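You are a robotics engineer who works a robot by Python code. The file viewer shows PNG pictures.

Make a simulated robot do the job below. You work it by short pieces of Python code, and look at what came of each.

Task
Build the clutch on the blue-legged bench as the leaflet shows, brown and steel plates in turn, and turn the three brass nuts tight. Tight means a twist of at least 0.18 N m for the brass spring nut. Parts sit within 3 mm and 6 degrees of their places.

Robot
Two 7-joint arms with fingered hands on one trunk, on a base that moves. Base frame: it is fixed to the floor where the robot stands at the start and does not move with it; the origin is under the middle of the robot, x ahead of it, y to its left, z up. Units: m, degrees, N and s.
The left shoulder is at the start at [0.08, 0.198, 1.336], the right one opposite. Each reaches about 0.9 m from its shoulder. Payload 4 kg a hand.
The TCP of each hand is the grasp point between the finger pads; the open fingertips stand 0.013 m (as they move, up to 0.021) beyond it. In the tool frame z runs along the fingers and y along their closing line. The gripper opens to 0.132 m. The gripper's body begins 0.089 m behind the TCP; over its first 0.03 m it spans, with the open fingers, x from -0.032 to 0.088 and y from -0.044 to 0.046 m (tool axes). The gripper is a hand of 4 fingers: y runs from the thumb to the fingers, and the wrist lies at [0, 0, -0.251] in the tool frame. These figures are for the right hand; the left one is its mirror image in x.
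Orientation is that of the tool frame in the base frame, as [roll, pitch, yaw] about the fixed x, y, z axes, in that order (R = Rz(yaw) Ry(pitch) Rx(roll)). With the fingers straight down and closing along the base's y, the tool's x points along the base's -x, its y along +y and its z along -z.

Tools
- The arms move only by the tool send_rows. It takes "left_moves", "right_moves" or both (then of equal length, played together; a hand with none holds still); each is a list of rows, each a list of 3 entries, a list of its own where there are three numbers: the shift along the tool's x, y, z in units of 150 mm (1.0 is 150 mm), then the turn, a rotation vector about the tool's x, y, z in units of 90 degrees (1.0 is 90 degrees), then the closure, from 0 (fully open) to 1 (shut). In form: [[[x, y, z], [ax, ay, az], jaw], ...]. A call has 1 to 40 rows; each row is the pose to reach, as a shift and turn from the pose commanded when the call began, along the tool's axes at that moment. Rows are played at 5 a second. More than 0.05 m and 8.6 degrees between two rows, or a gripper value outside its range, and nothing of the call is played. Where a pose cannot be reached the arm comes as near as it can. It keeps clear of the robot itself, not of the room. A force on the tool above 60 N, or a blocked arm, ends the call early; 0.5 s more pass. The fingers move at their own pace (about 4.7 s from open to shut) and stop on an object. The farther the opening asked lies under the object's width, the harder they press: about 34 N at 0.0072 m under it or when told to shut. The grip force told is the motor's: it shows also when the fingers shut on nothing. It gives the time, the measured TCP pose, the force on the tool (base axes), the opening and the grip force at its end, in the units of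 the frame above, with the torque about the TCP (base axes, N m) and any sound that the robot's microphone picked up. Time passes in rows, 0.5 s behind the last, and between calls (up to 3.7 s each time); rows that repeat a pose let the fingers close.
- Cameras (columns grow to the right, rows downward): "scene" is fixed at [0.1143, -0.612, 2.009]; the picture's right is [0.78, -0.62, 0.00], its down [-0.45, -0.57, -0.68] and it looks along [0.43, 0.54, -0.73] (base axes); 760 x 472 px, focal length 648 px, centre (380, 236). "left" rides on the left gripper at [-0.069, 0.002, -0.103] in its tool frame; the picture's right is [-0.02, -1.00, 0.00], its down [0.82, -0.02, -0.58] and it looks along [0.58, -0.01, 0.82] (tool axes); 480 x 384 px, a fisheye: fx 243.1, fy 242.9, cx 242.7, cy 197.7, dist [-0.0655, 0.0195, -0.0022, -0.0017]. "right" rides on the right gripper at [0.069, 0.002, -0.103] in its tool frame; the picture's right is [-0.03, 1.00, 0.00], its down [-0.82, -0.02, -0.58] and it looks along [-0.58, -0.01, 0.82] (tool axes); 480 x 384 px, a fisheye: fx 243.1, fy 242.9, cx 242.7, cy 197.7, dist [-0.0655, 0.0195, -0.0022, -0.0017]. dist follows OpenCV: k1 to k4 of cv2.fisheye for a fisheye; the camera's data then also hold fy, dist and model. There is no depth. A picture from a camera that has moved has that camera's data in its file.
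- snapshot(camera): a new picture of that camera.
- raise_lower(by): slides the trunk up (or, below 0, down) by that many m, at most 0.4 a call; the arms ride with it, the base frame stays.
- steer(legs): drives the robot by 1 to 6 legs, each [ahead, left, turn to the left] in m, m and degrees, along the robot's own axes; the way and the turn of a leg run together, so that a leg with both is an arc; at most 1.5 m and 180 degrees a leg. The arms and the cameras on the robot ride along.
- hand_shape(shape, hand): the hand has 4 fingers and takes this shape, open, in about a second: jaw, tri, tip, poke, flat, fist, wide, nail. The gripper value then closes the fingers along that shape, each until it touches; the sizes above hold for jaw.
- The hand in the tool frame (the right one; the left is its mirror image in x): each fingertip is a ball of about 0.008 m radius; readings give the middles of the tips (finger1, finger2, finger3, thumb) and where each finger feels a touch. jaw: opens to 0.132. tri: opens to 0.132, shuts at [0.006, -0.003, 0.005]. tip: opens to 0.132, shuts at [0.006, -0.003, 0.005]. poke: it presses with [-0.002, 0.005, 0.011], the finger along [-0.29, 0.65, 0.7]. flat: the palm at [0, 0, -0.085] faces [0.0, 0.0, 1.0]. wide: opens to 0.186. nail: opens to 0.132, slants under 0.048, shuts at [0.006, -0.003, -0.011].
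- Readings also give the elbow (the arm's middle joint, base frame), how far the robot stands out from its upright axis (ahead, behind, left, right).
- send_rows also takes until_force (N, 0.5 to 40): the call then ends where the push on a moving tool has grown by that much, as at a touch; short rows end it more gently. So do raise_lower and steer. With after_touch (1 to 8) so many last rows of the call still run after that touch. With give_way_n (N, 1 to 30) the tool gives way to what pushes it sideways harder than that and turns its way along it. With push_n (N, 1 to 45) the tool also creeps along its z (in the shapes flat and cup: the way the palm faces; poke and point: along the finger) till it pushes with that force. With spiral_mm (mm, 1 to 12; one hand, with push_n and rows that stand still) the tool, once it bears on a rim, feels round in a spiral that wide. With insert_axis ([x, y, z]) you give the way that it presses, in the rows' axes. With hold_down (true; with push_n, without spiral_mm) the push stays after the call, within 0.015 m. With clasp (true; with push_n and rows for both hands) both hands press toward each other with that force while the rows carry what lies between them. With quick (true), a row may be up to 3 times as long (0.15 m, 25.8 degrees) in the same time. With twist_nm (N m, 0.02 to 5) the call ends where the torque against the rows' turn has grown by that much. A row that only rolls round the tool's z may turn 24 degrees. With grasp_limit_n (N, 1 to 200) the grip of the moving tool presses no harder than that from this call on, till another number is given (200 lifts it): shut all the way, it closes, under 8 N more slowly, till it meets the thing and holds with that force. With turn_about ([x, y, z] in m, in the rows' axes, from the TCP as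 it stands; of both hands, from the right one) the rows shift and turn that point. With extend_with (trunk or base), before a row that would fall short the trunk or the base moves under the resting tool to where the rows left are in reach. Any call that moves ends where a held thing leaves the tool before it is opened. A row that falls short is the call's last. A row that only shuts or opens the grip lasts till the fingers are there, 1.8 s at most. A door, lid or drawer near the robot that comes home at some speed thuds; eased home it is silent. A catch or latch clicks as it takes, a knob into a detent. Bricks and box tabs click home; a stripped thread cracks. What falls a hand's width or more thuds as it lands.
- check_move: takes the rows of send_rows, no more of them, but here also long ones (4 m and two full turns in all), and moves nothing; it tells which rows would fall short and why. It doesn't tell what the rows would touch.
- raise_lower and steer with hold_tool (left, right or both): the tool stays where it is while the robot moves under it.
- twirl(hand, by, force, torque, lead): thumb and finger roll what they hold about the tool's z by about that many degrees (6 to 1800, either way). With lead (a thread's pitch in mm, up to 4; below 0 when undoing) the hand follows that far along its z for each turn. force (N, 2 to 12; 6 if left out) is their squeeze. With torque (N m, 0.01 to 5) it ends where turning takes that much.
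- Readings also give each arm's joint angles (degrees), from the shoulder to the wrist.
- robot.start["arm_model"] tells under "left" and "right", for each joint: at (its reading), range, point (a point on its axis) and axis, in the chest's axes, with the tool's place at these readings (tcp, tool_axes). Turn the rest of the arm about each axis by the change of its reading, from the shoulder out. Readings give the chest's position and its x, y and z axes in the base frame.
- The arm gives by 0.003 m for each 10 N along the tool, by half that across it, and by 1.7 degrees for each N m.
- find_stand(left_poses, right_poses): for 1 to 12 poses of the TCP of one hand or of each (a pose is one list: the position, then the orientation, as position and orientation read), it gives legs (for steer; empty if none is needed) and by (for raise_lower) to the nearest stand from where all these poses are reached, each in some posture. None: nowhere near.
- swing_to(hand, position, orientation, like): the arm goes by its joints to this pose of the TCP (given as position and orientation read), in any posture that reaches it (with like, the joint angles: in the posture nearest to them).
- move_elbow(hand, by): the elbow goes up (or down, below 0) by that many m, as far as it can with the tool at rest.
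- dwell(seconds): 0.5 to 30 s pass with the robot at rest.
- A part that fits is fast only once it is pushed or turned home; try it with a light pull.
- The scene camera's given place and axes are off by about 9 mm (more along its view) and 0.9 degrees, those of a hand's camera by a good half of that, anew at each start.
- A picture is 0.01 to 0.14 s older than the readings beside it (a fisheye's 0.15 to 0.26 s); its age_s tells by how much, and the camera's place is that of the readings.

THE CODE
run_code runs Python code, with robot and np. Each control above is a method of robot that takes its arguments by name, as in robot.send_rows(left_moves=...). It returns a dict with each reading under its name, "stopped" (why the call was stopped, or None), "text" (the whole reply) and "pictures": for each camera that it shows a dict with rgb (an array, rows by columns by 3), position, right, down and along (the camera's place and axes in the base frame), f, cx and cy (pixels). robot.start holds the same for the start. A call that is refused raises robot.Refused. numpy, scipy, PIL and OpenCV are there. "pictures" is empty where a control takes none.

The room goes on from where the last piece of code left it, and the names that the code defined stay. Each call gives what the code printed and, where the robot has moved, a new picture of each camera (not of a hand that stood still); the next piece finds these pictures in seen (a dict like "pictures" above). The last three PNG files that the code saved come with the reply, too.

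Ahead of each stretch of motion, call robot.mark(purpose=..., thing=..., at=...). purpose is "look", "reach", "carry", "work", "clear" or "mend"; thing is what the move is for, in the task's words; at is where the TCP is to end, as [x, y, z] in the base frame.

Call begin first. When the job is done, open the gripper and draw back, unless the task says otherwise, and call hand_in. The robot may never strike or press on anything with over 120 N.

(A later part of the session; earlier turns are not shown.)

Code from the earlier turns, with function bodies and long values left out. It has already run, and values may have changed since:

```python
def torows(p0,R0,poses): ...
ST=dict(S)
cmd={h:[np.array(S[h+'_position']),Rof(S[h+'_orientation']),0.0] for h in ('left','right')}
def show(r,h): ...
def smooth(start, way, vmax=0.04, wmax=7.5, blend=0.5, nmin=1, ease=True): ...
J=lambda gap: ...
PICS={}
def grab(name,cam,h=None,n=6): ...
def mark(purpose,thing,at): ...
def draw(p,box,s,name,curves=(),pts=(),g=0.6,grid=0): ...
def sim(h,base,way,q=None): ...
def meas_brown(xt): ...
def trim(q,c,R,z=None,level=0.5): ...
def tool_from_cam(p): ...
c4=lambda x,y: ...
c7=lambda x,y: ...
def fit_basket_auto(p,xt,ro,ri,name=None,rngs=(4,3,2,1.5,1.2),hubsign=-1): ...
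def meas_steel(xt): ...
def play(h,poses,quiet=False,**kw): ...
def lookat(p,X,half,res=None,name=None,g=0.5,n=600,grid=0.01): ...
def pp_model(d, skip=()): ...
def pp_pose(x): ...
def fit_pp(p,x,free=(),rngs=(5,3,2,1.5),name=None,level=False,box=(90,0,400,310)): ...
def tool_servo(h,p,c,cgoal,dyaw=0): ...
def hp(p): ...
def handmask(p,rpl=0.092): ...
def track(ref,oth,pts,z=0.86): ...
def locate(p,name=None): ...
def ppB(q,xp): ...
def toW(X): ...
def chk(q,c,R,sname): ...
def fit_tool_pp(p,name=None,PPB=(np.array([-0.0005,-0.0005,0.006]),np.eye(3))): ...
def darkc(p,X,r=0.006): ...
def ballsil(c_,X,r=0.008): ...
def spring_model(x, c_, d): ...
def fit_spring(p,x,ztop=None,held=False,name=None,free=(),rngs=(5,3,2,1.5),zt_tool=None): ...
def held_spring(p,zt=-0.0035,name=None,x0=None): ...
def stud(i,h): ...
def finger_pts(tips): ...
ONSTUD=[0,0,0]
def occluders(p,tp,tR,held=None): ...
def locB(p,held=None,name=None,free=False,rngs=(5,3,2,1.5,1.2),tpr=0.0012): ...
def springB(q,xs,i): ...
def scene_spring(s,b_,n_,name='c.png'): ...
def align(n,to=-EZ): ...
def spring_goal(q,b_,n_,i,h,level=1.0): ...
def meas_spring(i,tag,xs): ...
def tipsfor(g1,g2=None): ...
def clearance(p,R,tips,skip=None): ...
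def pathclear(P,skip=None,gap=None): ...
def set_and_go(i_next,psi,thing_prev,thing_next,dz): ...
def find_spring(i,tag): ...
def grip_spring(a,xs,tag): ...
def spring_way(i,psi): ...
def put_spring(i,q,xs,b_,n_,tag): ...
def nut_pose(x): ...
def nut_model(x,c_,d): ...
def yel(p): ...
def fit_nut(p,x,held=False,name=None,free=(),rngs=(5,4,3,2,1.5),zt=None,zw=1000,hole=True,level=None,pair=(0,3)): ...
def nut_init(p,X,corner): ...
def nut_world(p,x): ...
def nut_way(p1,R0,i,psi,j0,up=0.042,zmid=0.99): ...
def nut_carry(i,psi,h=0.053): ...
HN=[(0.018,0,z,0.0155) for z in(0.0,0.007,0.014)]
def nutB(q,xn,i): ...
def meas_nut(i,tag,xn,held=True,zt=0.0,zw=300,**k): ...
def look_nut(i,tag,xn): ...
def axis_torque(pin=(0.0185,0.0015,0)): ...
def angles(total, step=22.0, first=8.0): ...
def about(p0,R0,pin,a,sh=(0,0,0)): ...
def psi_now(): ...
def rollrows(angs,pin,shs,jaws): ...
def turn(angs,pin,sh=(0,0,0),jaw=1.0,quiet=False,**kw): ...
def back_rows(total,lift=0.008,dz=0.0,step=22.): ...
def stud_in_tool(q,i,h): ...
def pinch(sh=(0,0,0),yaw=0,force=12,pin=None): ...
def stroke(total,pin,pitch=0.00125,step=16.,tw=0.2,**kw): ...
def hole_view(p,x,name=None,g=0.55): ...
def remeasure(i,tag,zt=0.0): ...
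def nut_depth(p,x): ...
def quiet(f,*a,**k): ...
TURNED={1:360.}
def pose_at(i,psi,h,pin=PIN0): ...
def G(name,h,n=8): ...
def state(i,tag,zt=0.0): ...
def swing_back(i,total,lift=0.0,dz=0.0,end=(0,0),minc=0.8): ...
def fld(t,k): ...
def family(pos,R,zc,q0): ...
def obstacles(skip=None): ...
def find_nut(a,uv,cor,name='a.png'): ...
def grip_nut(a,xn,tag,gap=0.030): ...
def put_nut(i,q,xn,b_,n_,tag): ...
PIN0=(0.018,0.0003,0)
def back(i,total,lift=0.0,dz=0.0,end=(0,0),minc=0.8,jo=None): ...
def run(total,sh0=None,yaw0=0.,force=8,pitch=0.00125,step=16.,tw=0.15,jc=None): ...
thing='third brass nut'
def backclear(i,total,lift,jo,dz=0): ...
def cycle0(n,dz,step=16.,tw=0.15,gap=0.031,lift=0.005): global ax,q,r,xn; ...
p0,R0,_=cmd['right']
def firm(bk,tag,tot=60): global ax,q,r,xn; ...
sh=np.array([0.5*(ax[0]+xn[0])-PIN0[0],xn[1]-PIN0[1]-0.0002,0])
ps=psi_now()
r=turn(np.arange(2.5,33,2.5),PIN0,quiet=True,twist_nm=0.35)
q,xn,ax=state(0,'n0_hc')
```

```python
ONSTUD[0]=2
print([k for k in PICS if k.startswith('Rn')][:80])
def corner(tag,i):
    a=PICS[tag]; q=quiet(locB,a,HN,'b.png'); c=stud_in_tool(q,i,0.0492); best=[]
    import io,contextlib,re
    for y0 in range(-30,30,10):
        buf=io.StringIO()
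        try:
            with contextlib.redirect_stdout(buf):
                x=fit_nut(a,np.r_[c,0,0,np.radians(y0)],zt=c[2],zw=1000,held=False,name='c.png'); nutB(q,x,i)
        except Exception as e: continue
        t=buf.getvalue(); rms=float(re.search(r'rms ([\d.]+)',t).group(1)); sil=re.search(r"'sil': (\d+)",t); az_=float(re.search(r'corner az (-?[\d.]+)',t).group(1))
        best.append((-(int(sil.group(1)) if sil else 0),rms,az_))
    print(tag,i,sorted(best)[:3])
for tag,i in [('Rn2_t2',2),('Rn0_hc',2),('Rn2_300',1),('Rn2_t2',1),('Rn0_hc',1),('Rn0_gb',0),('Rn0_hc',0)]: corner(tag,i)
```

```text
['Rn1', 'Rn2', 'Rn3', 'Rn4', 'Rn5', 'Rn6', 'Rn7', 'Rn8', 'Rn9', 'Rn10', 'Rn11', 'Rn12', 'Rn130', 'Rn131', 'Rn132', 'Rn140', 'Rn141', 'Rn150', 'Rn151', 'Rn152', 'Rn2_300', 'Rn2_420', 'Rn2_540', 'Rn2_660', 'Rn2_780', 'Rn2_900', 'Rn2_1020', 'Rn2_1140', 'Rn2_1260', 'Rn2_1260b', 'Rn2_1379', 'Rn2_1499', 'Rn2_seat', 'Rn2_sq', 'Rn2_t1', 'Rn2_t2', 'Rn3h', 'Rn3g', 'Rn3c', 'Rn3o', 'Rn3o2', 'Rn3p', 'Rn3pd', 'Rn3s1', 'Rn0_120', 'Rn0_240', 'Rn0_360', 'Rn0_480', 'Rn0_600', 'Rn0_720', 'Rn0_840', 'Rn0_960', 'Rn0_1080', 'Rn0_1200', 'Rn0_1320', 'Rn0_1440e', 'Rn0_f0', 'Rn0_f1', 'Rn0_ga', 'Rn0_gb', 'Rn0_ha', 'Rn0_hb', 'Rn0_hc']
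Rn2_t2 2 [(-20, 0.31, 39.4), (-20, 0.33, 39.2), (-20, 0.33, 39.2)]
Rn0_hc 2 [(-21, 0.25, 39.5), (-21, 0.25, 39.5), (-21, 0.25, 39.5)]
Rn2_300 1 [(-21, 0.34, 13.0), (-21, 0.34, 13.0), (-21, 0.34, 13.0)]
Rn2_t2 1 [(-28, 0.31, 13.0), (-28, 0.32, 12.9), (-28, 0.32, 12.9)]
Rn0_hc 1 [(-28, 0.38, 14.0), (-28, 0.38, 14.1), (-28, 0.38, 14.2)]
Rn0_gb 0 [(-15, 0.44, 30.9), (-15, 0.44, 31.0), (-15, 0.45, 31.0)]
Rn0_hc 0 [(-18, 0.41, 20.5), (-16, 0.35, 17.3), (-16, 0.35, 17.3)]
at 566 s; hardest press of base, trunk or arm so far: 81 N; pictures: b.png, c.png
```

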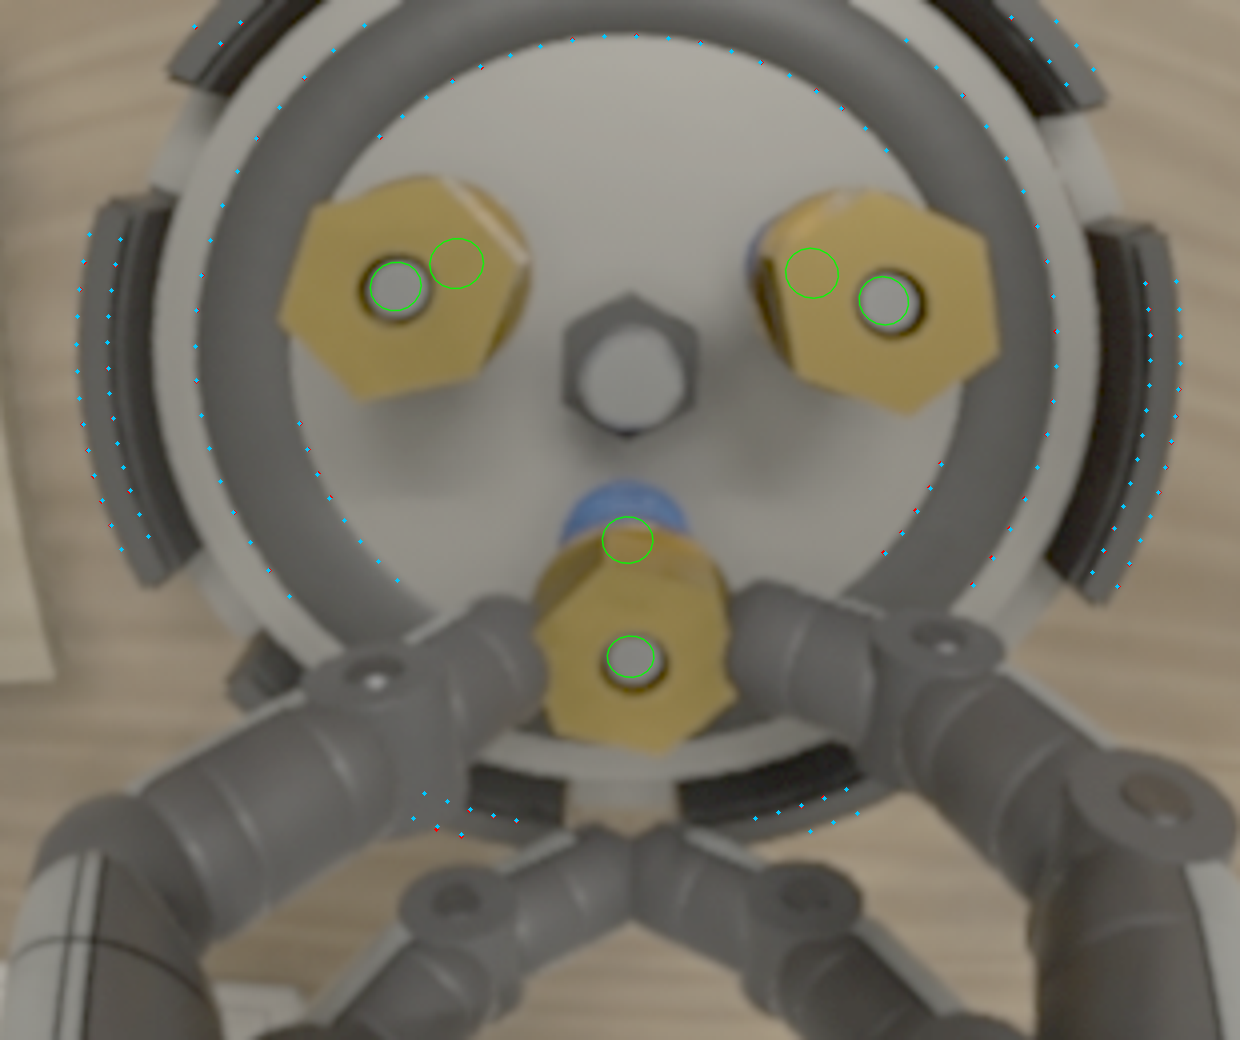

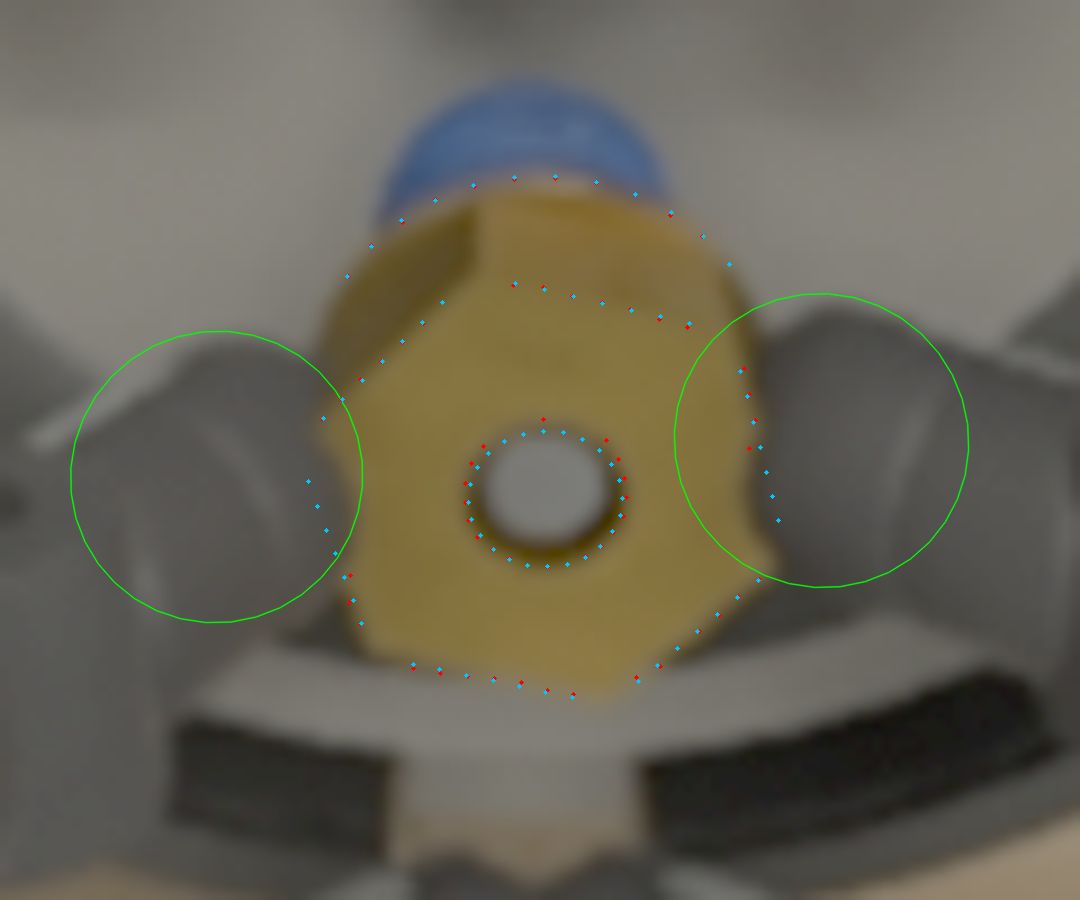

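```python
p0,R0,_=cmd['right']
from scipy.spatial.transform import Rotation as Rot_
Re=Rot_.from_rotvec([0,-np.radians(15),0]).as_matrix()@R0
pe=np.array([0.70,0.02,1.09])
way=[(p0+[0,0,0.045],R0,J(0.04)),(pe,Re,J(0.075))]
ch=ST['chest position']; sim('right',[ch[0],ch[1],11.9,ch[2]-1.335],[(p,R) for p,R,j in way])
P=smooth((p0,R0,J(0.034)),way,0.03,6,0.5)
print(len(P),pathclear(P,['nut0','stud0','sp0']),pathclear(P[2:]))
ck=robot.check_move(right_moves=torows(p0,R0,P))['text']; assert 'every row' in ck,ck
mark('clear',thing,pe)
r=play('right',[(p0,R0,J(0.034))]+P,quiet=True); show(r,'right')
s=grab('Send','scene','right',10)
draw(s,(290,190,420,320),8,'a.png',g=0.6)
draw(s,(440,145,690,405),4,'b.png',g=0.8)
l=grab('Lend','left','left',8); draw(l,(0,0,480,384),2,'c.png',g=0.6)
```

```text
[ -14.   39.   59.    3.   44. -126.  -15.] 0.0 [0.4518 0.0398 1.2445]
    [  -1.   -2.   95.   31.   51. -141.  -19.] 0.0 [ 0.3684 -0.0417  1.192 ]
10 (np.float64(22.8), 'nut1') (np.float64(33.4), 'nut0')
time_s: 569.6
right_position: [0.6974, 0.022, 1.0917]
right_orientation: [178.9, 15.0, 174.7]
right_ft_force: [0.1, -0.3, 0.2]
right_ft_torque: [0.02, -0.03, 0.0]
right_finger_gap: 0.0743
right_gripper_force: 0.1
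right_fingertips: [[0.0183, 0.0455, 0.0051], [-0.0181, 0.0458, 0.0047], [-0.0184, -0.0449, 0.0046], [0.0181, -0.0446, 0.005]]
right_joint angles: [-1.7, -2.6, 96.6, 29.9, 50.3, -140.4, -18.8]
right joints allow a turn about the tool's z of: [190.0, -170.0]
chest position: [0.0949, 0.0988, 1.3141]
hardest press of base, trunk or arm so far: 81 N
stops so far: 2
at 570 s; hardest press of base, trunk or arm so far: 81 N; pictures: scene, right, a.png, b.png, c.png
```

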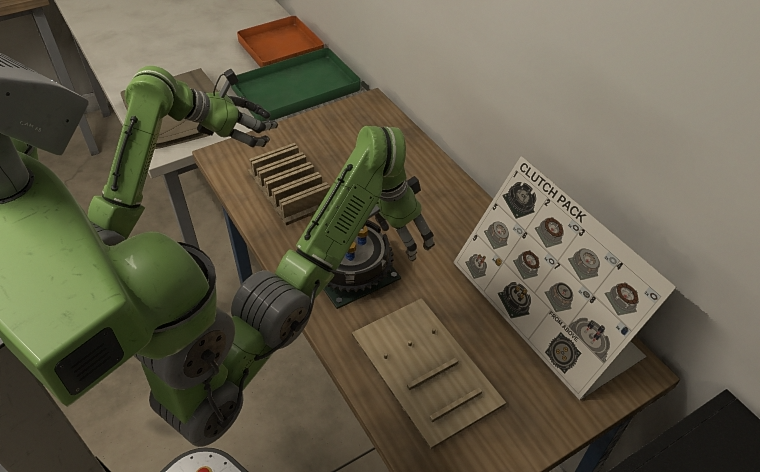

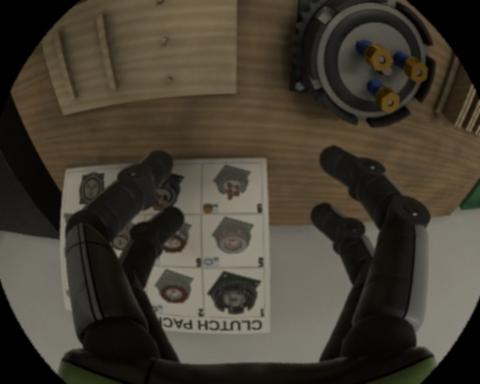

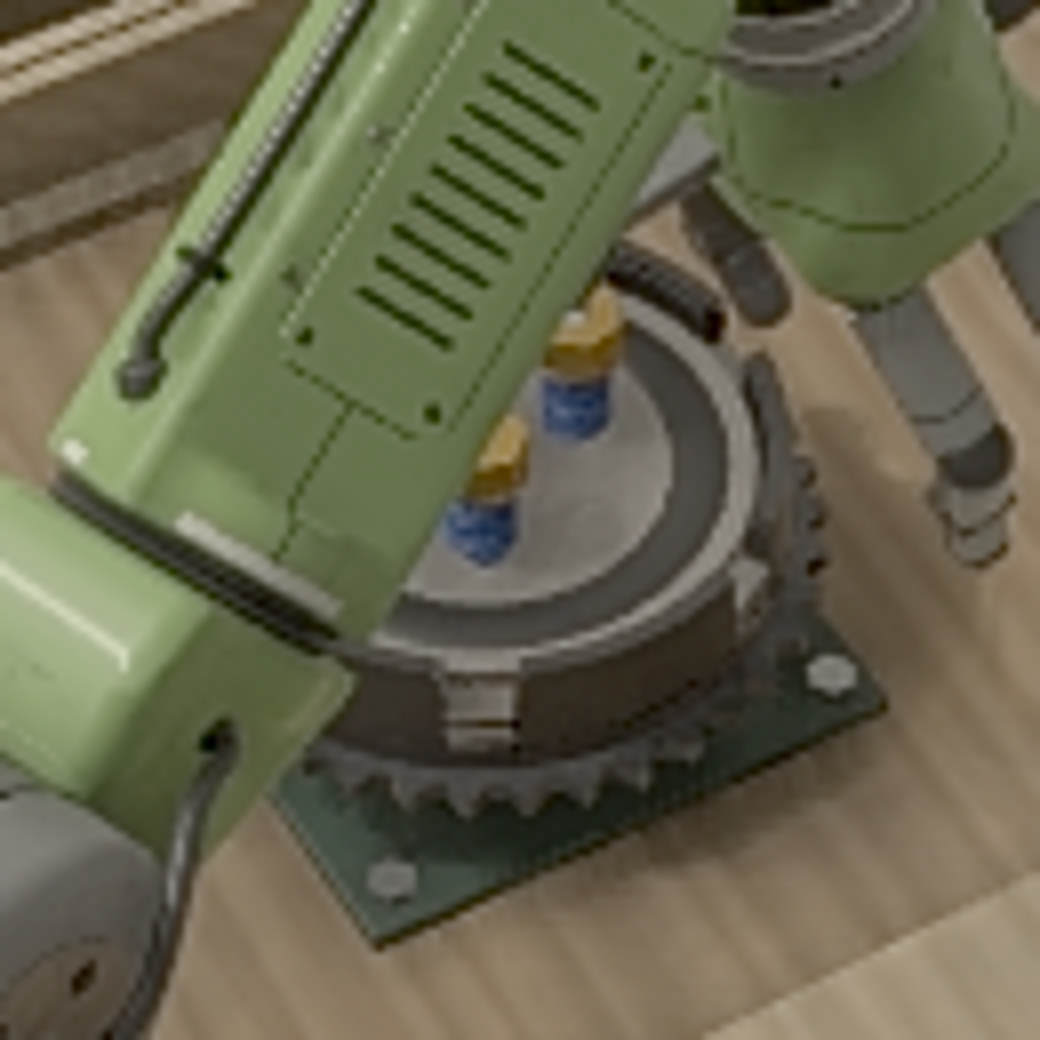

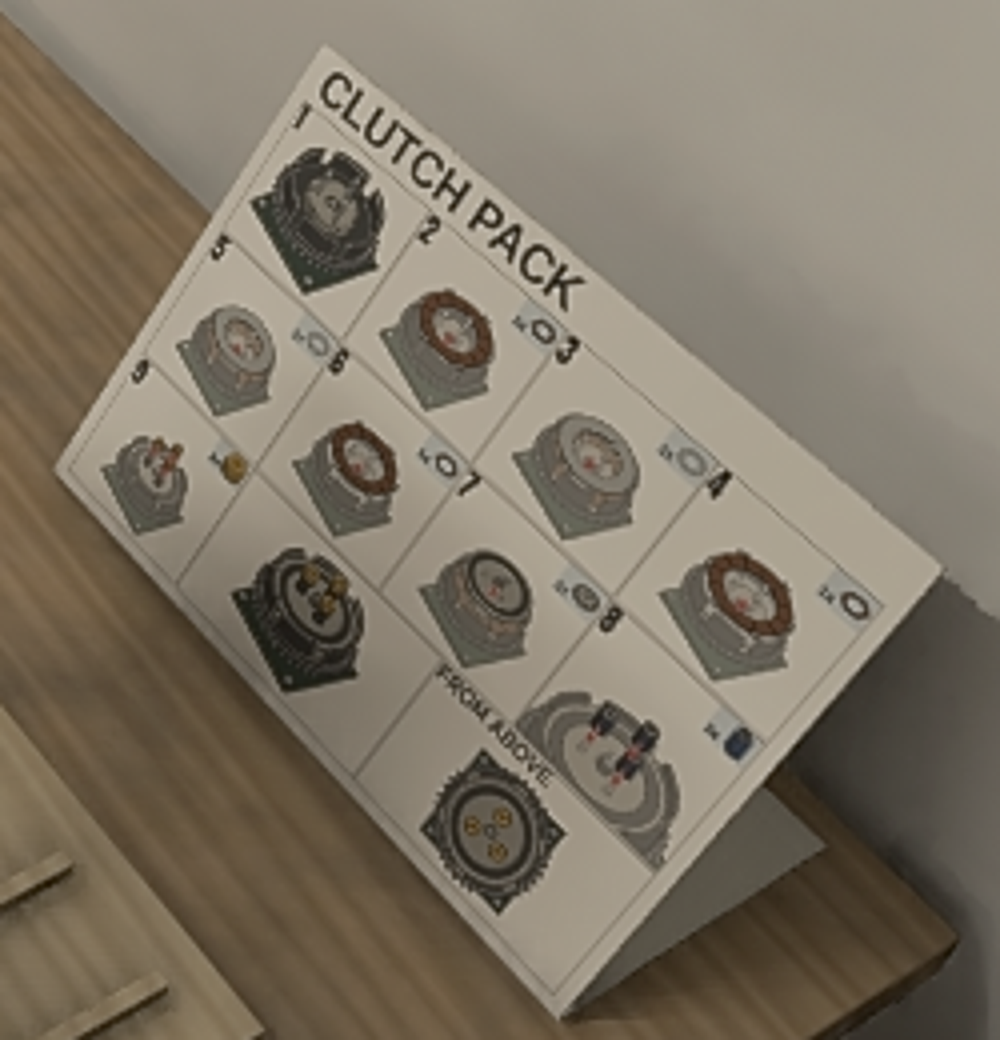

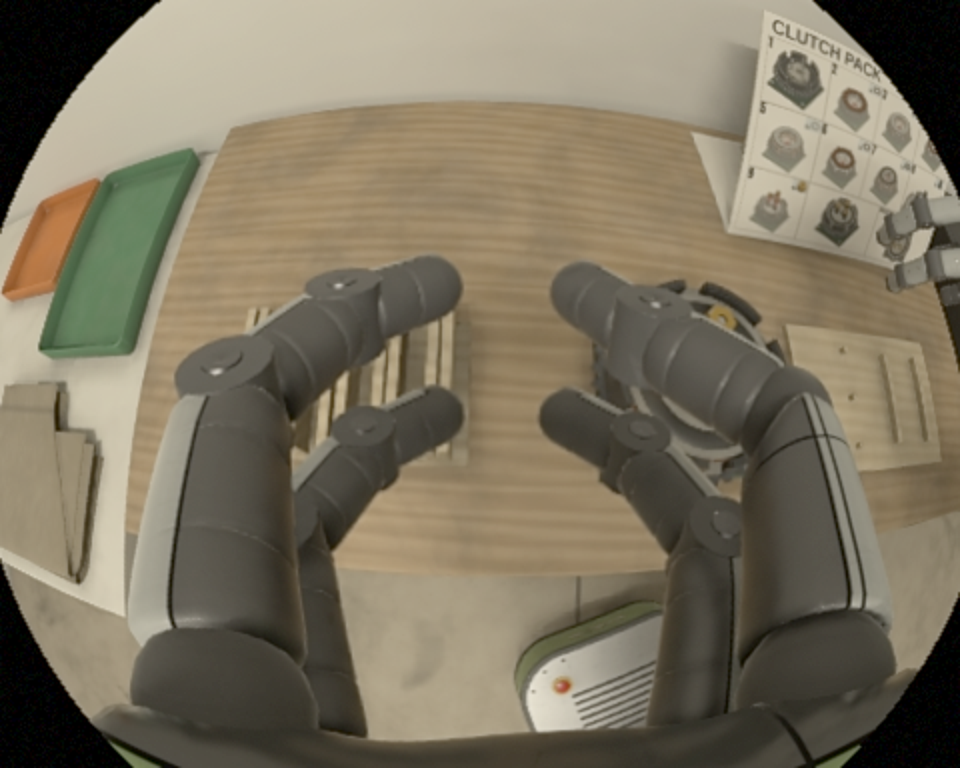

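```python
from PIL import Image
s0=np.array(robot.start['pictures']['scene']['rgb']).astype(float); s1=np.array(PICS['Send']['rgb']).astype(float)
im=np.vstack([s0[:, 170:720],s1[:, 170:720]]).clip(0,255).astype(np.uint8)
Image.fromarray(im).resize((825,1416),Image.LANCZOS).save('a.png')
a=G('Rend','right',12); draw(a,(280,0,450,135),7,'b.png',g=0.55)
```

```text
at 570 s; hardest press of base, trunk or arm so far: 81 N; pictures: a.png, b.png
```

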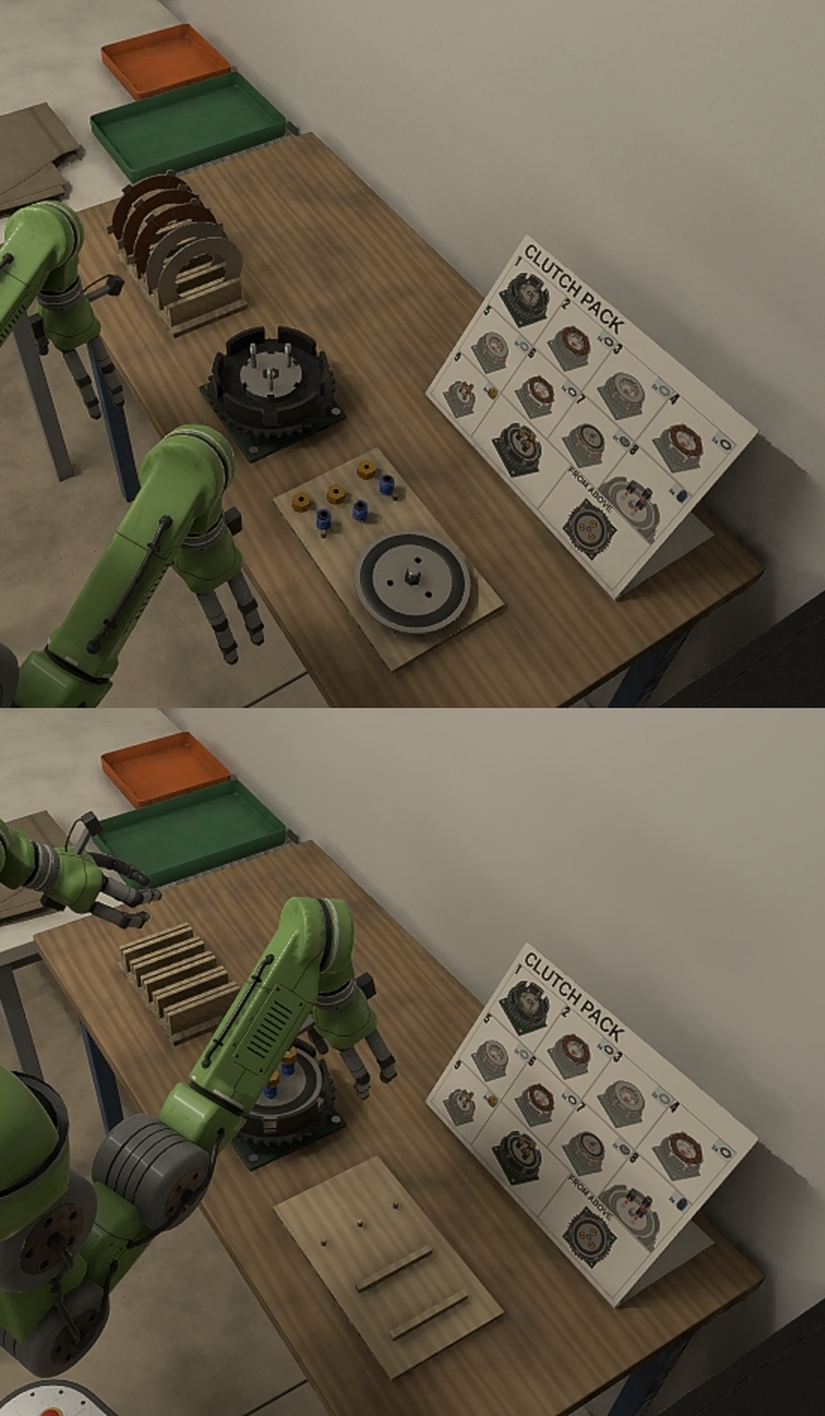

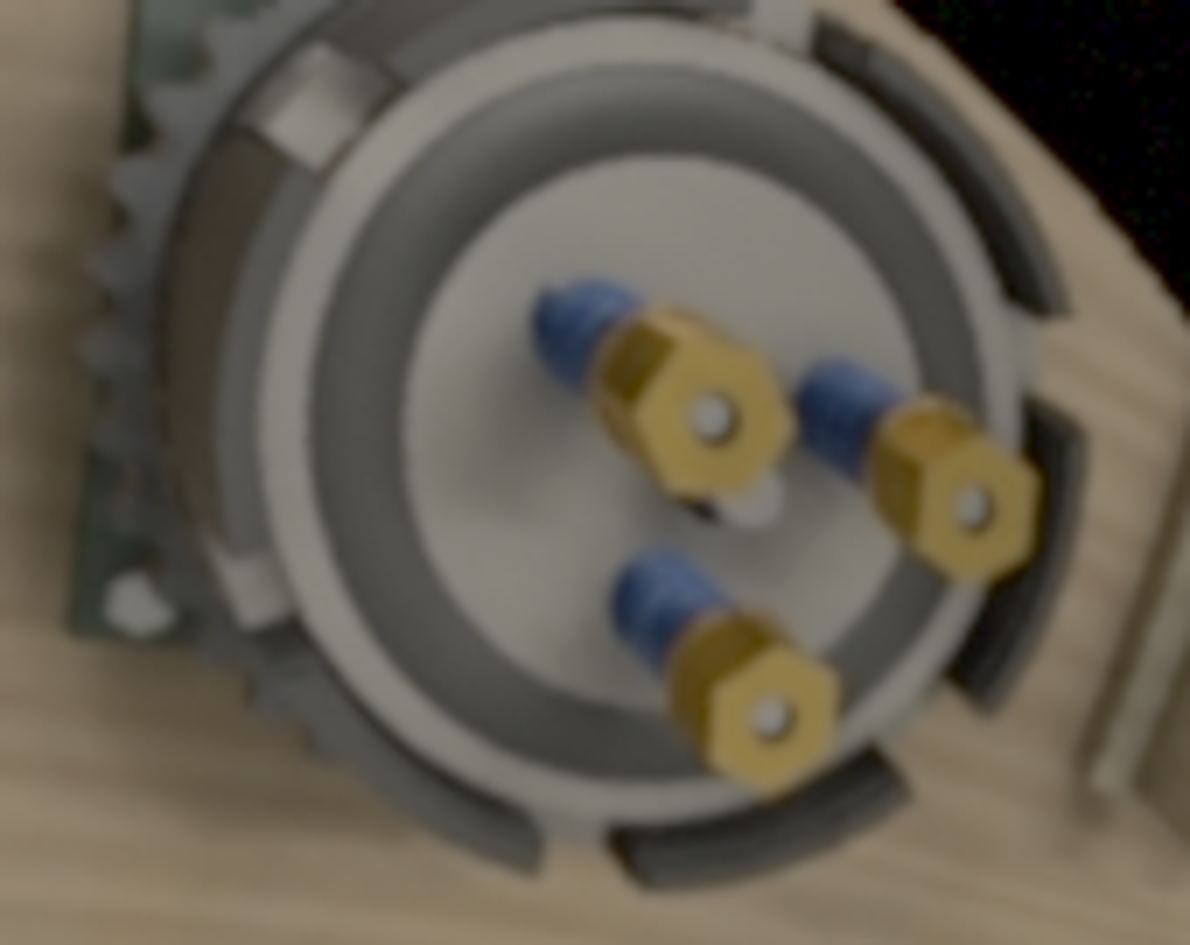

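Request:
hand_in()

```text
Handed in.
```

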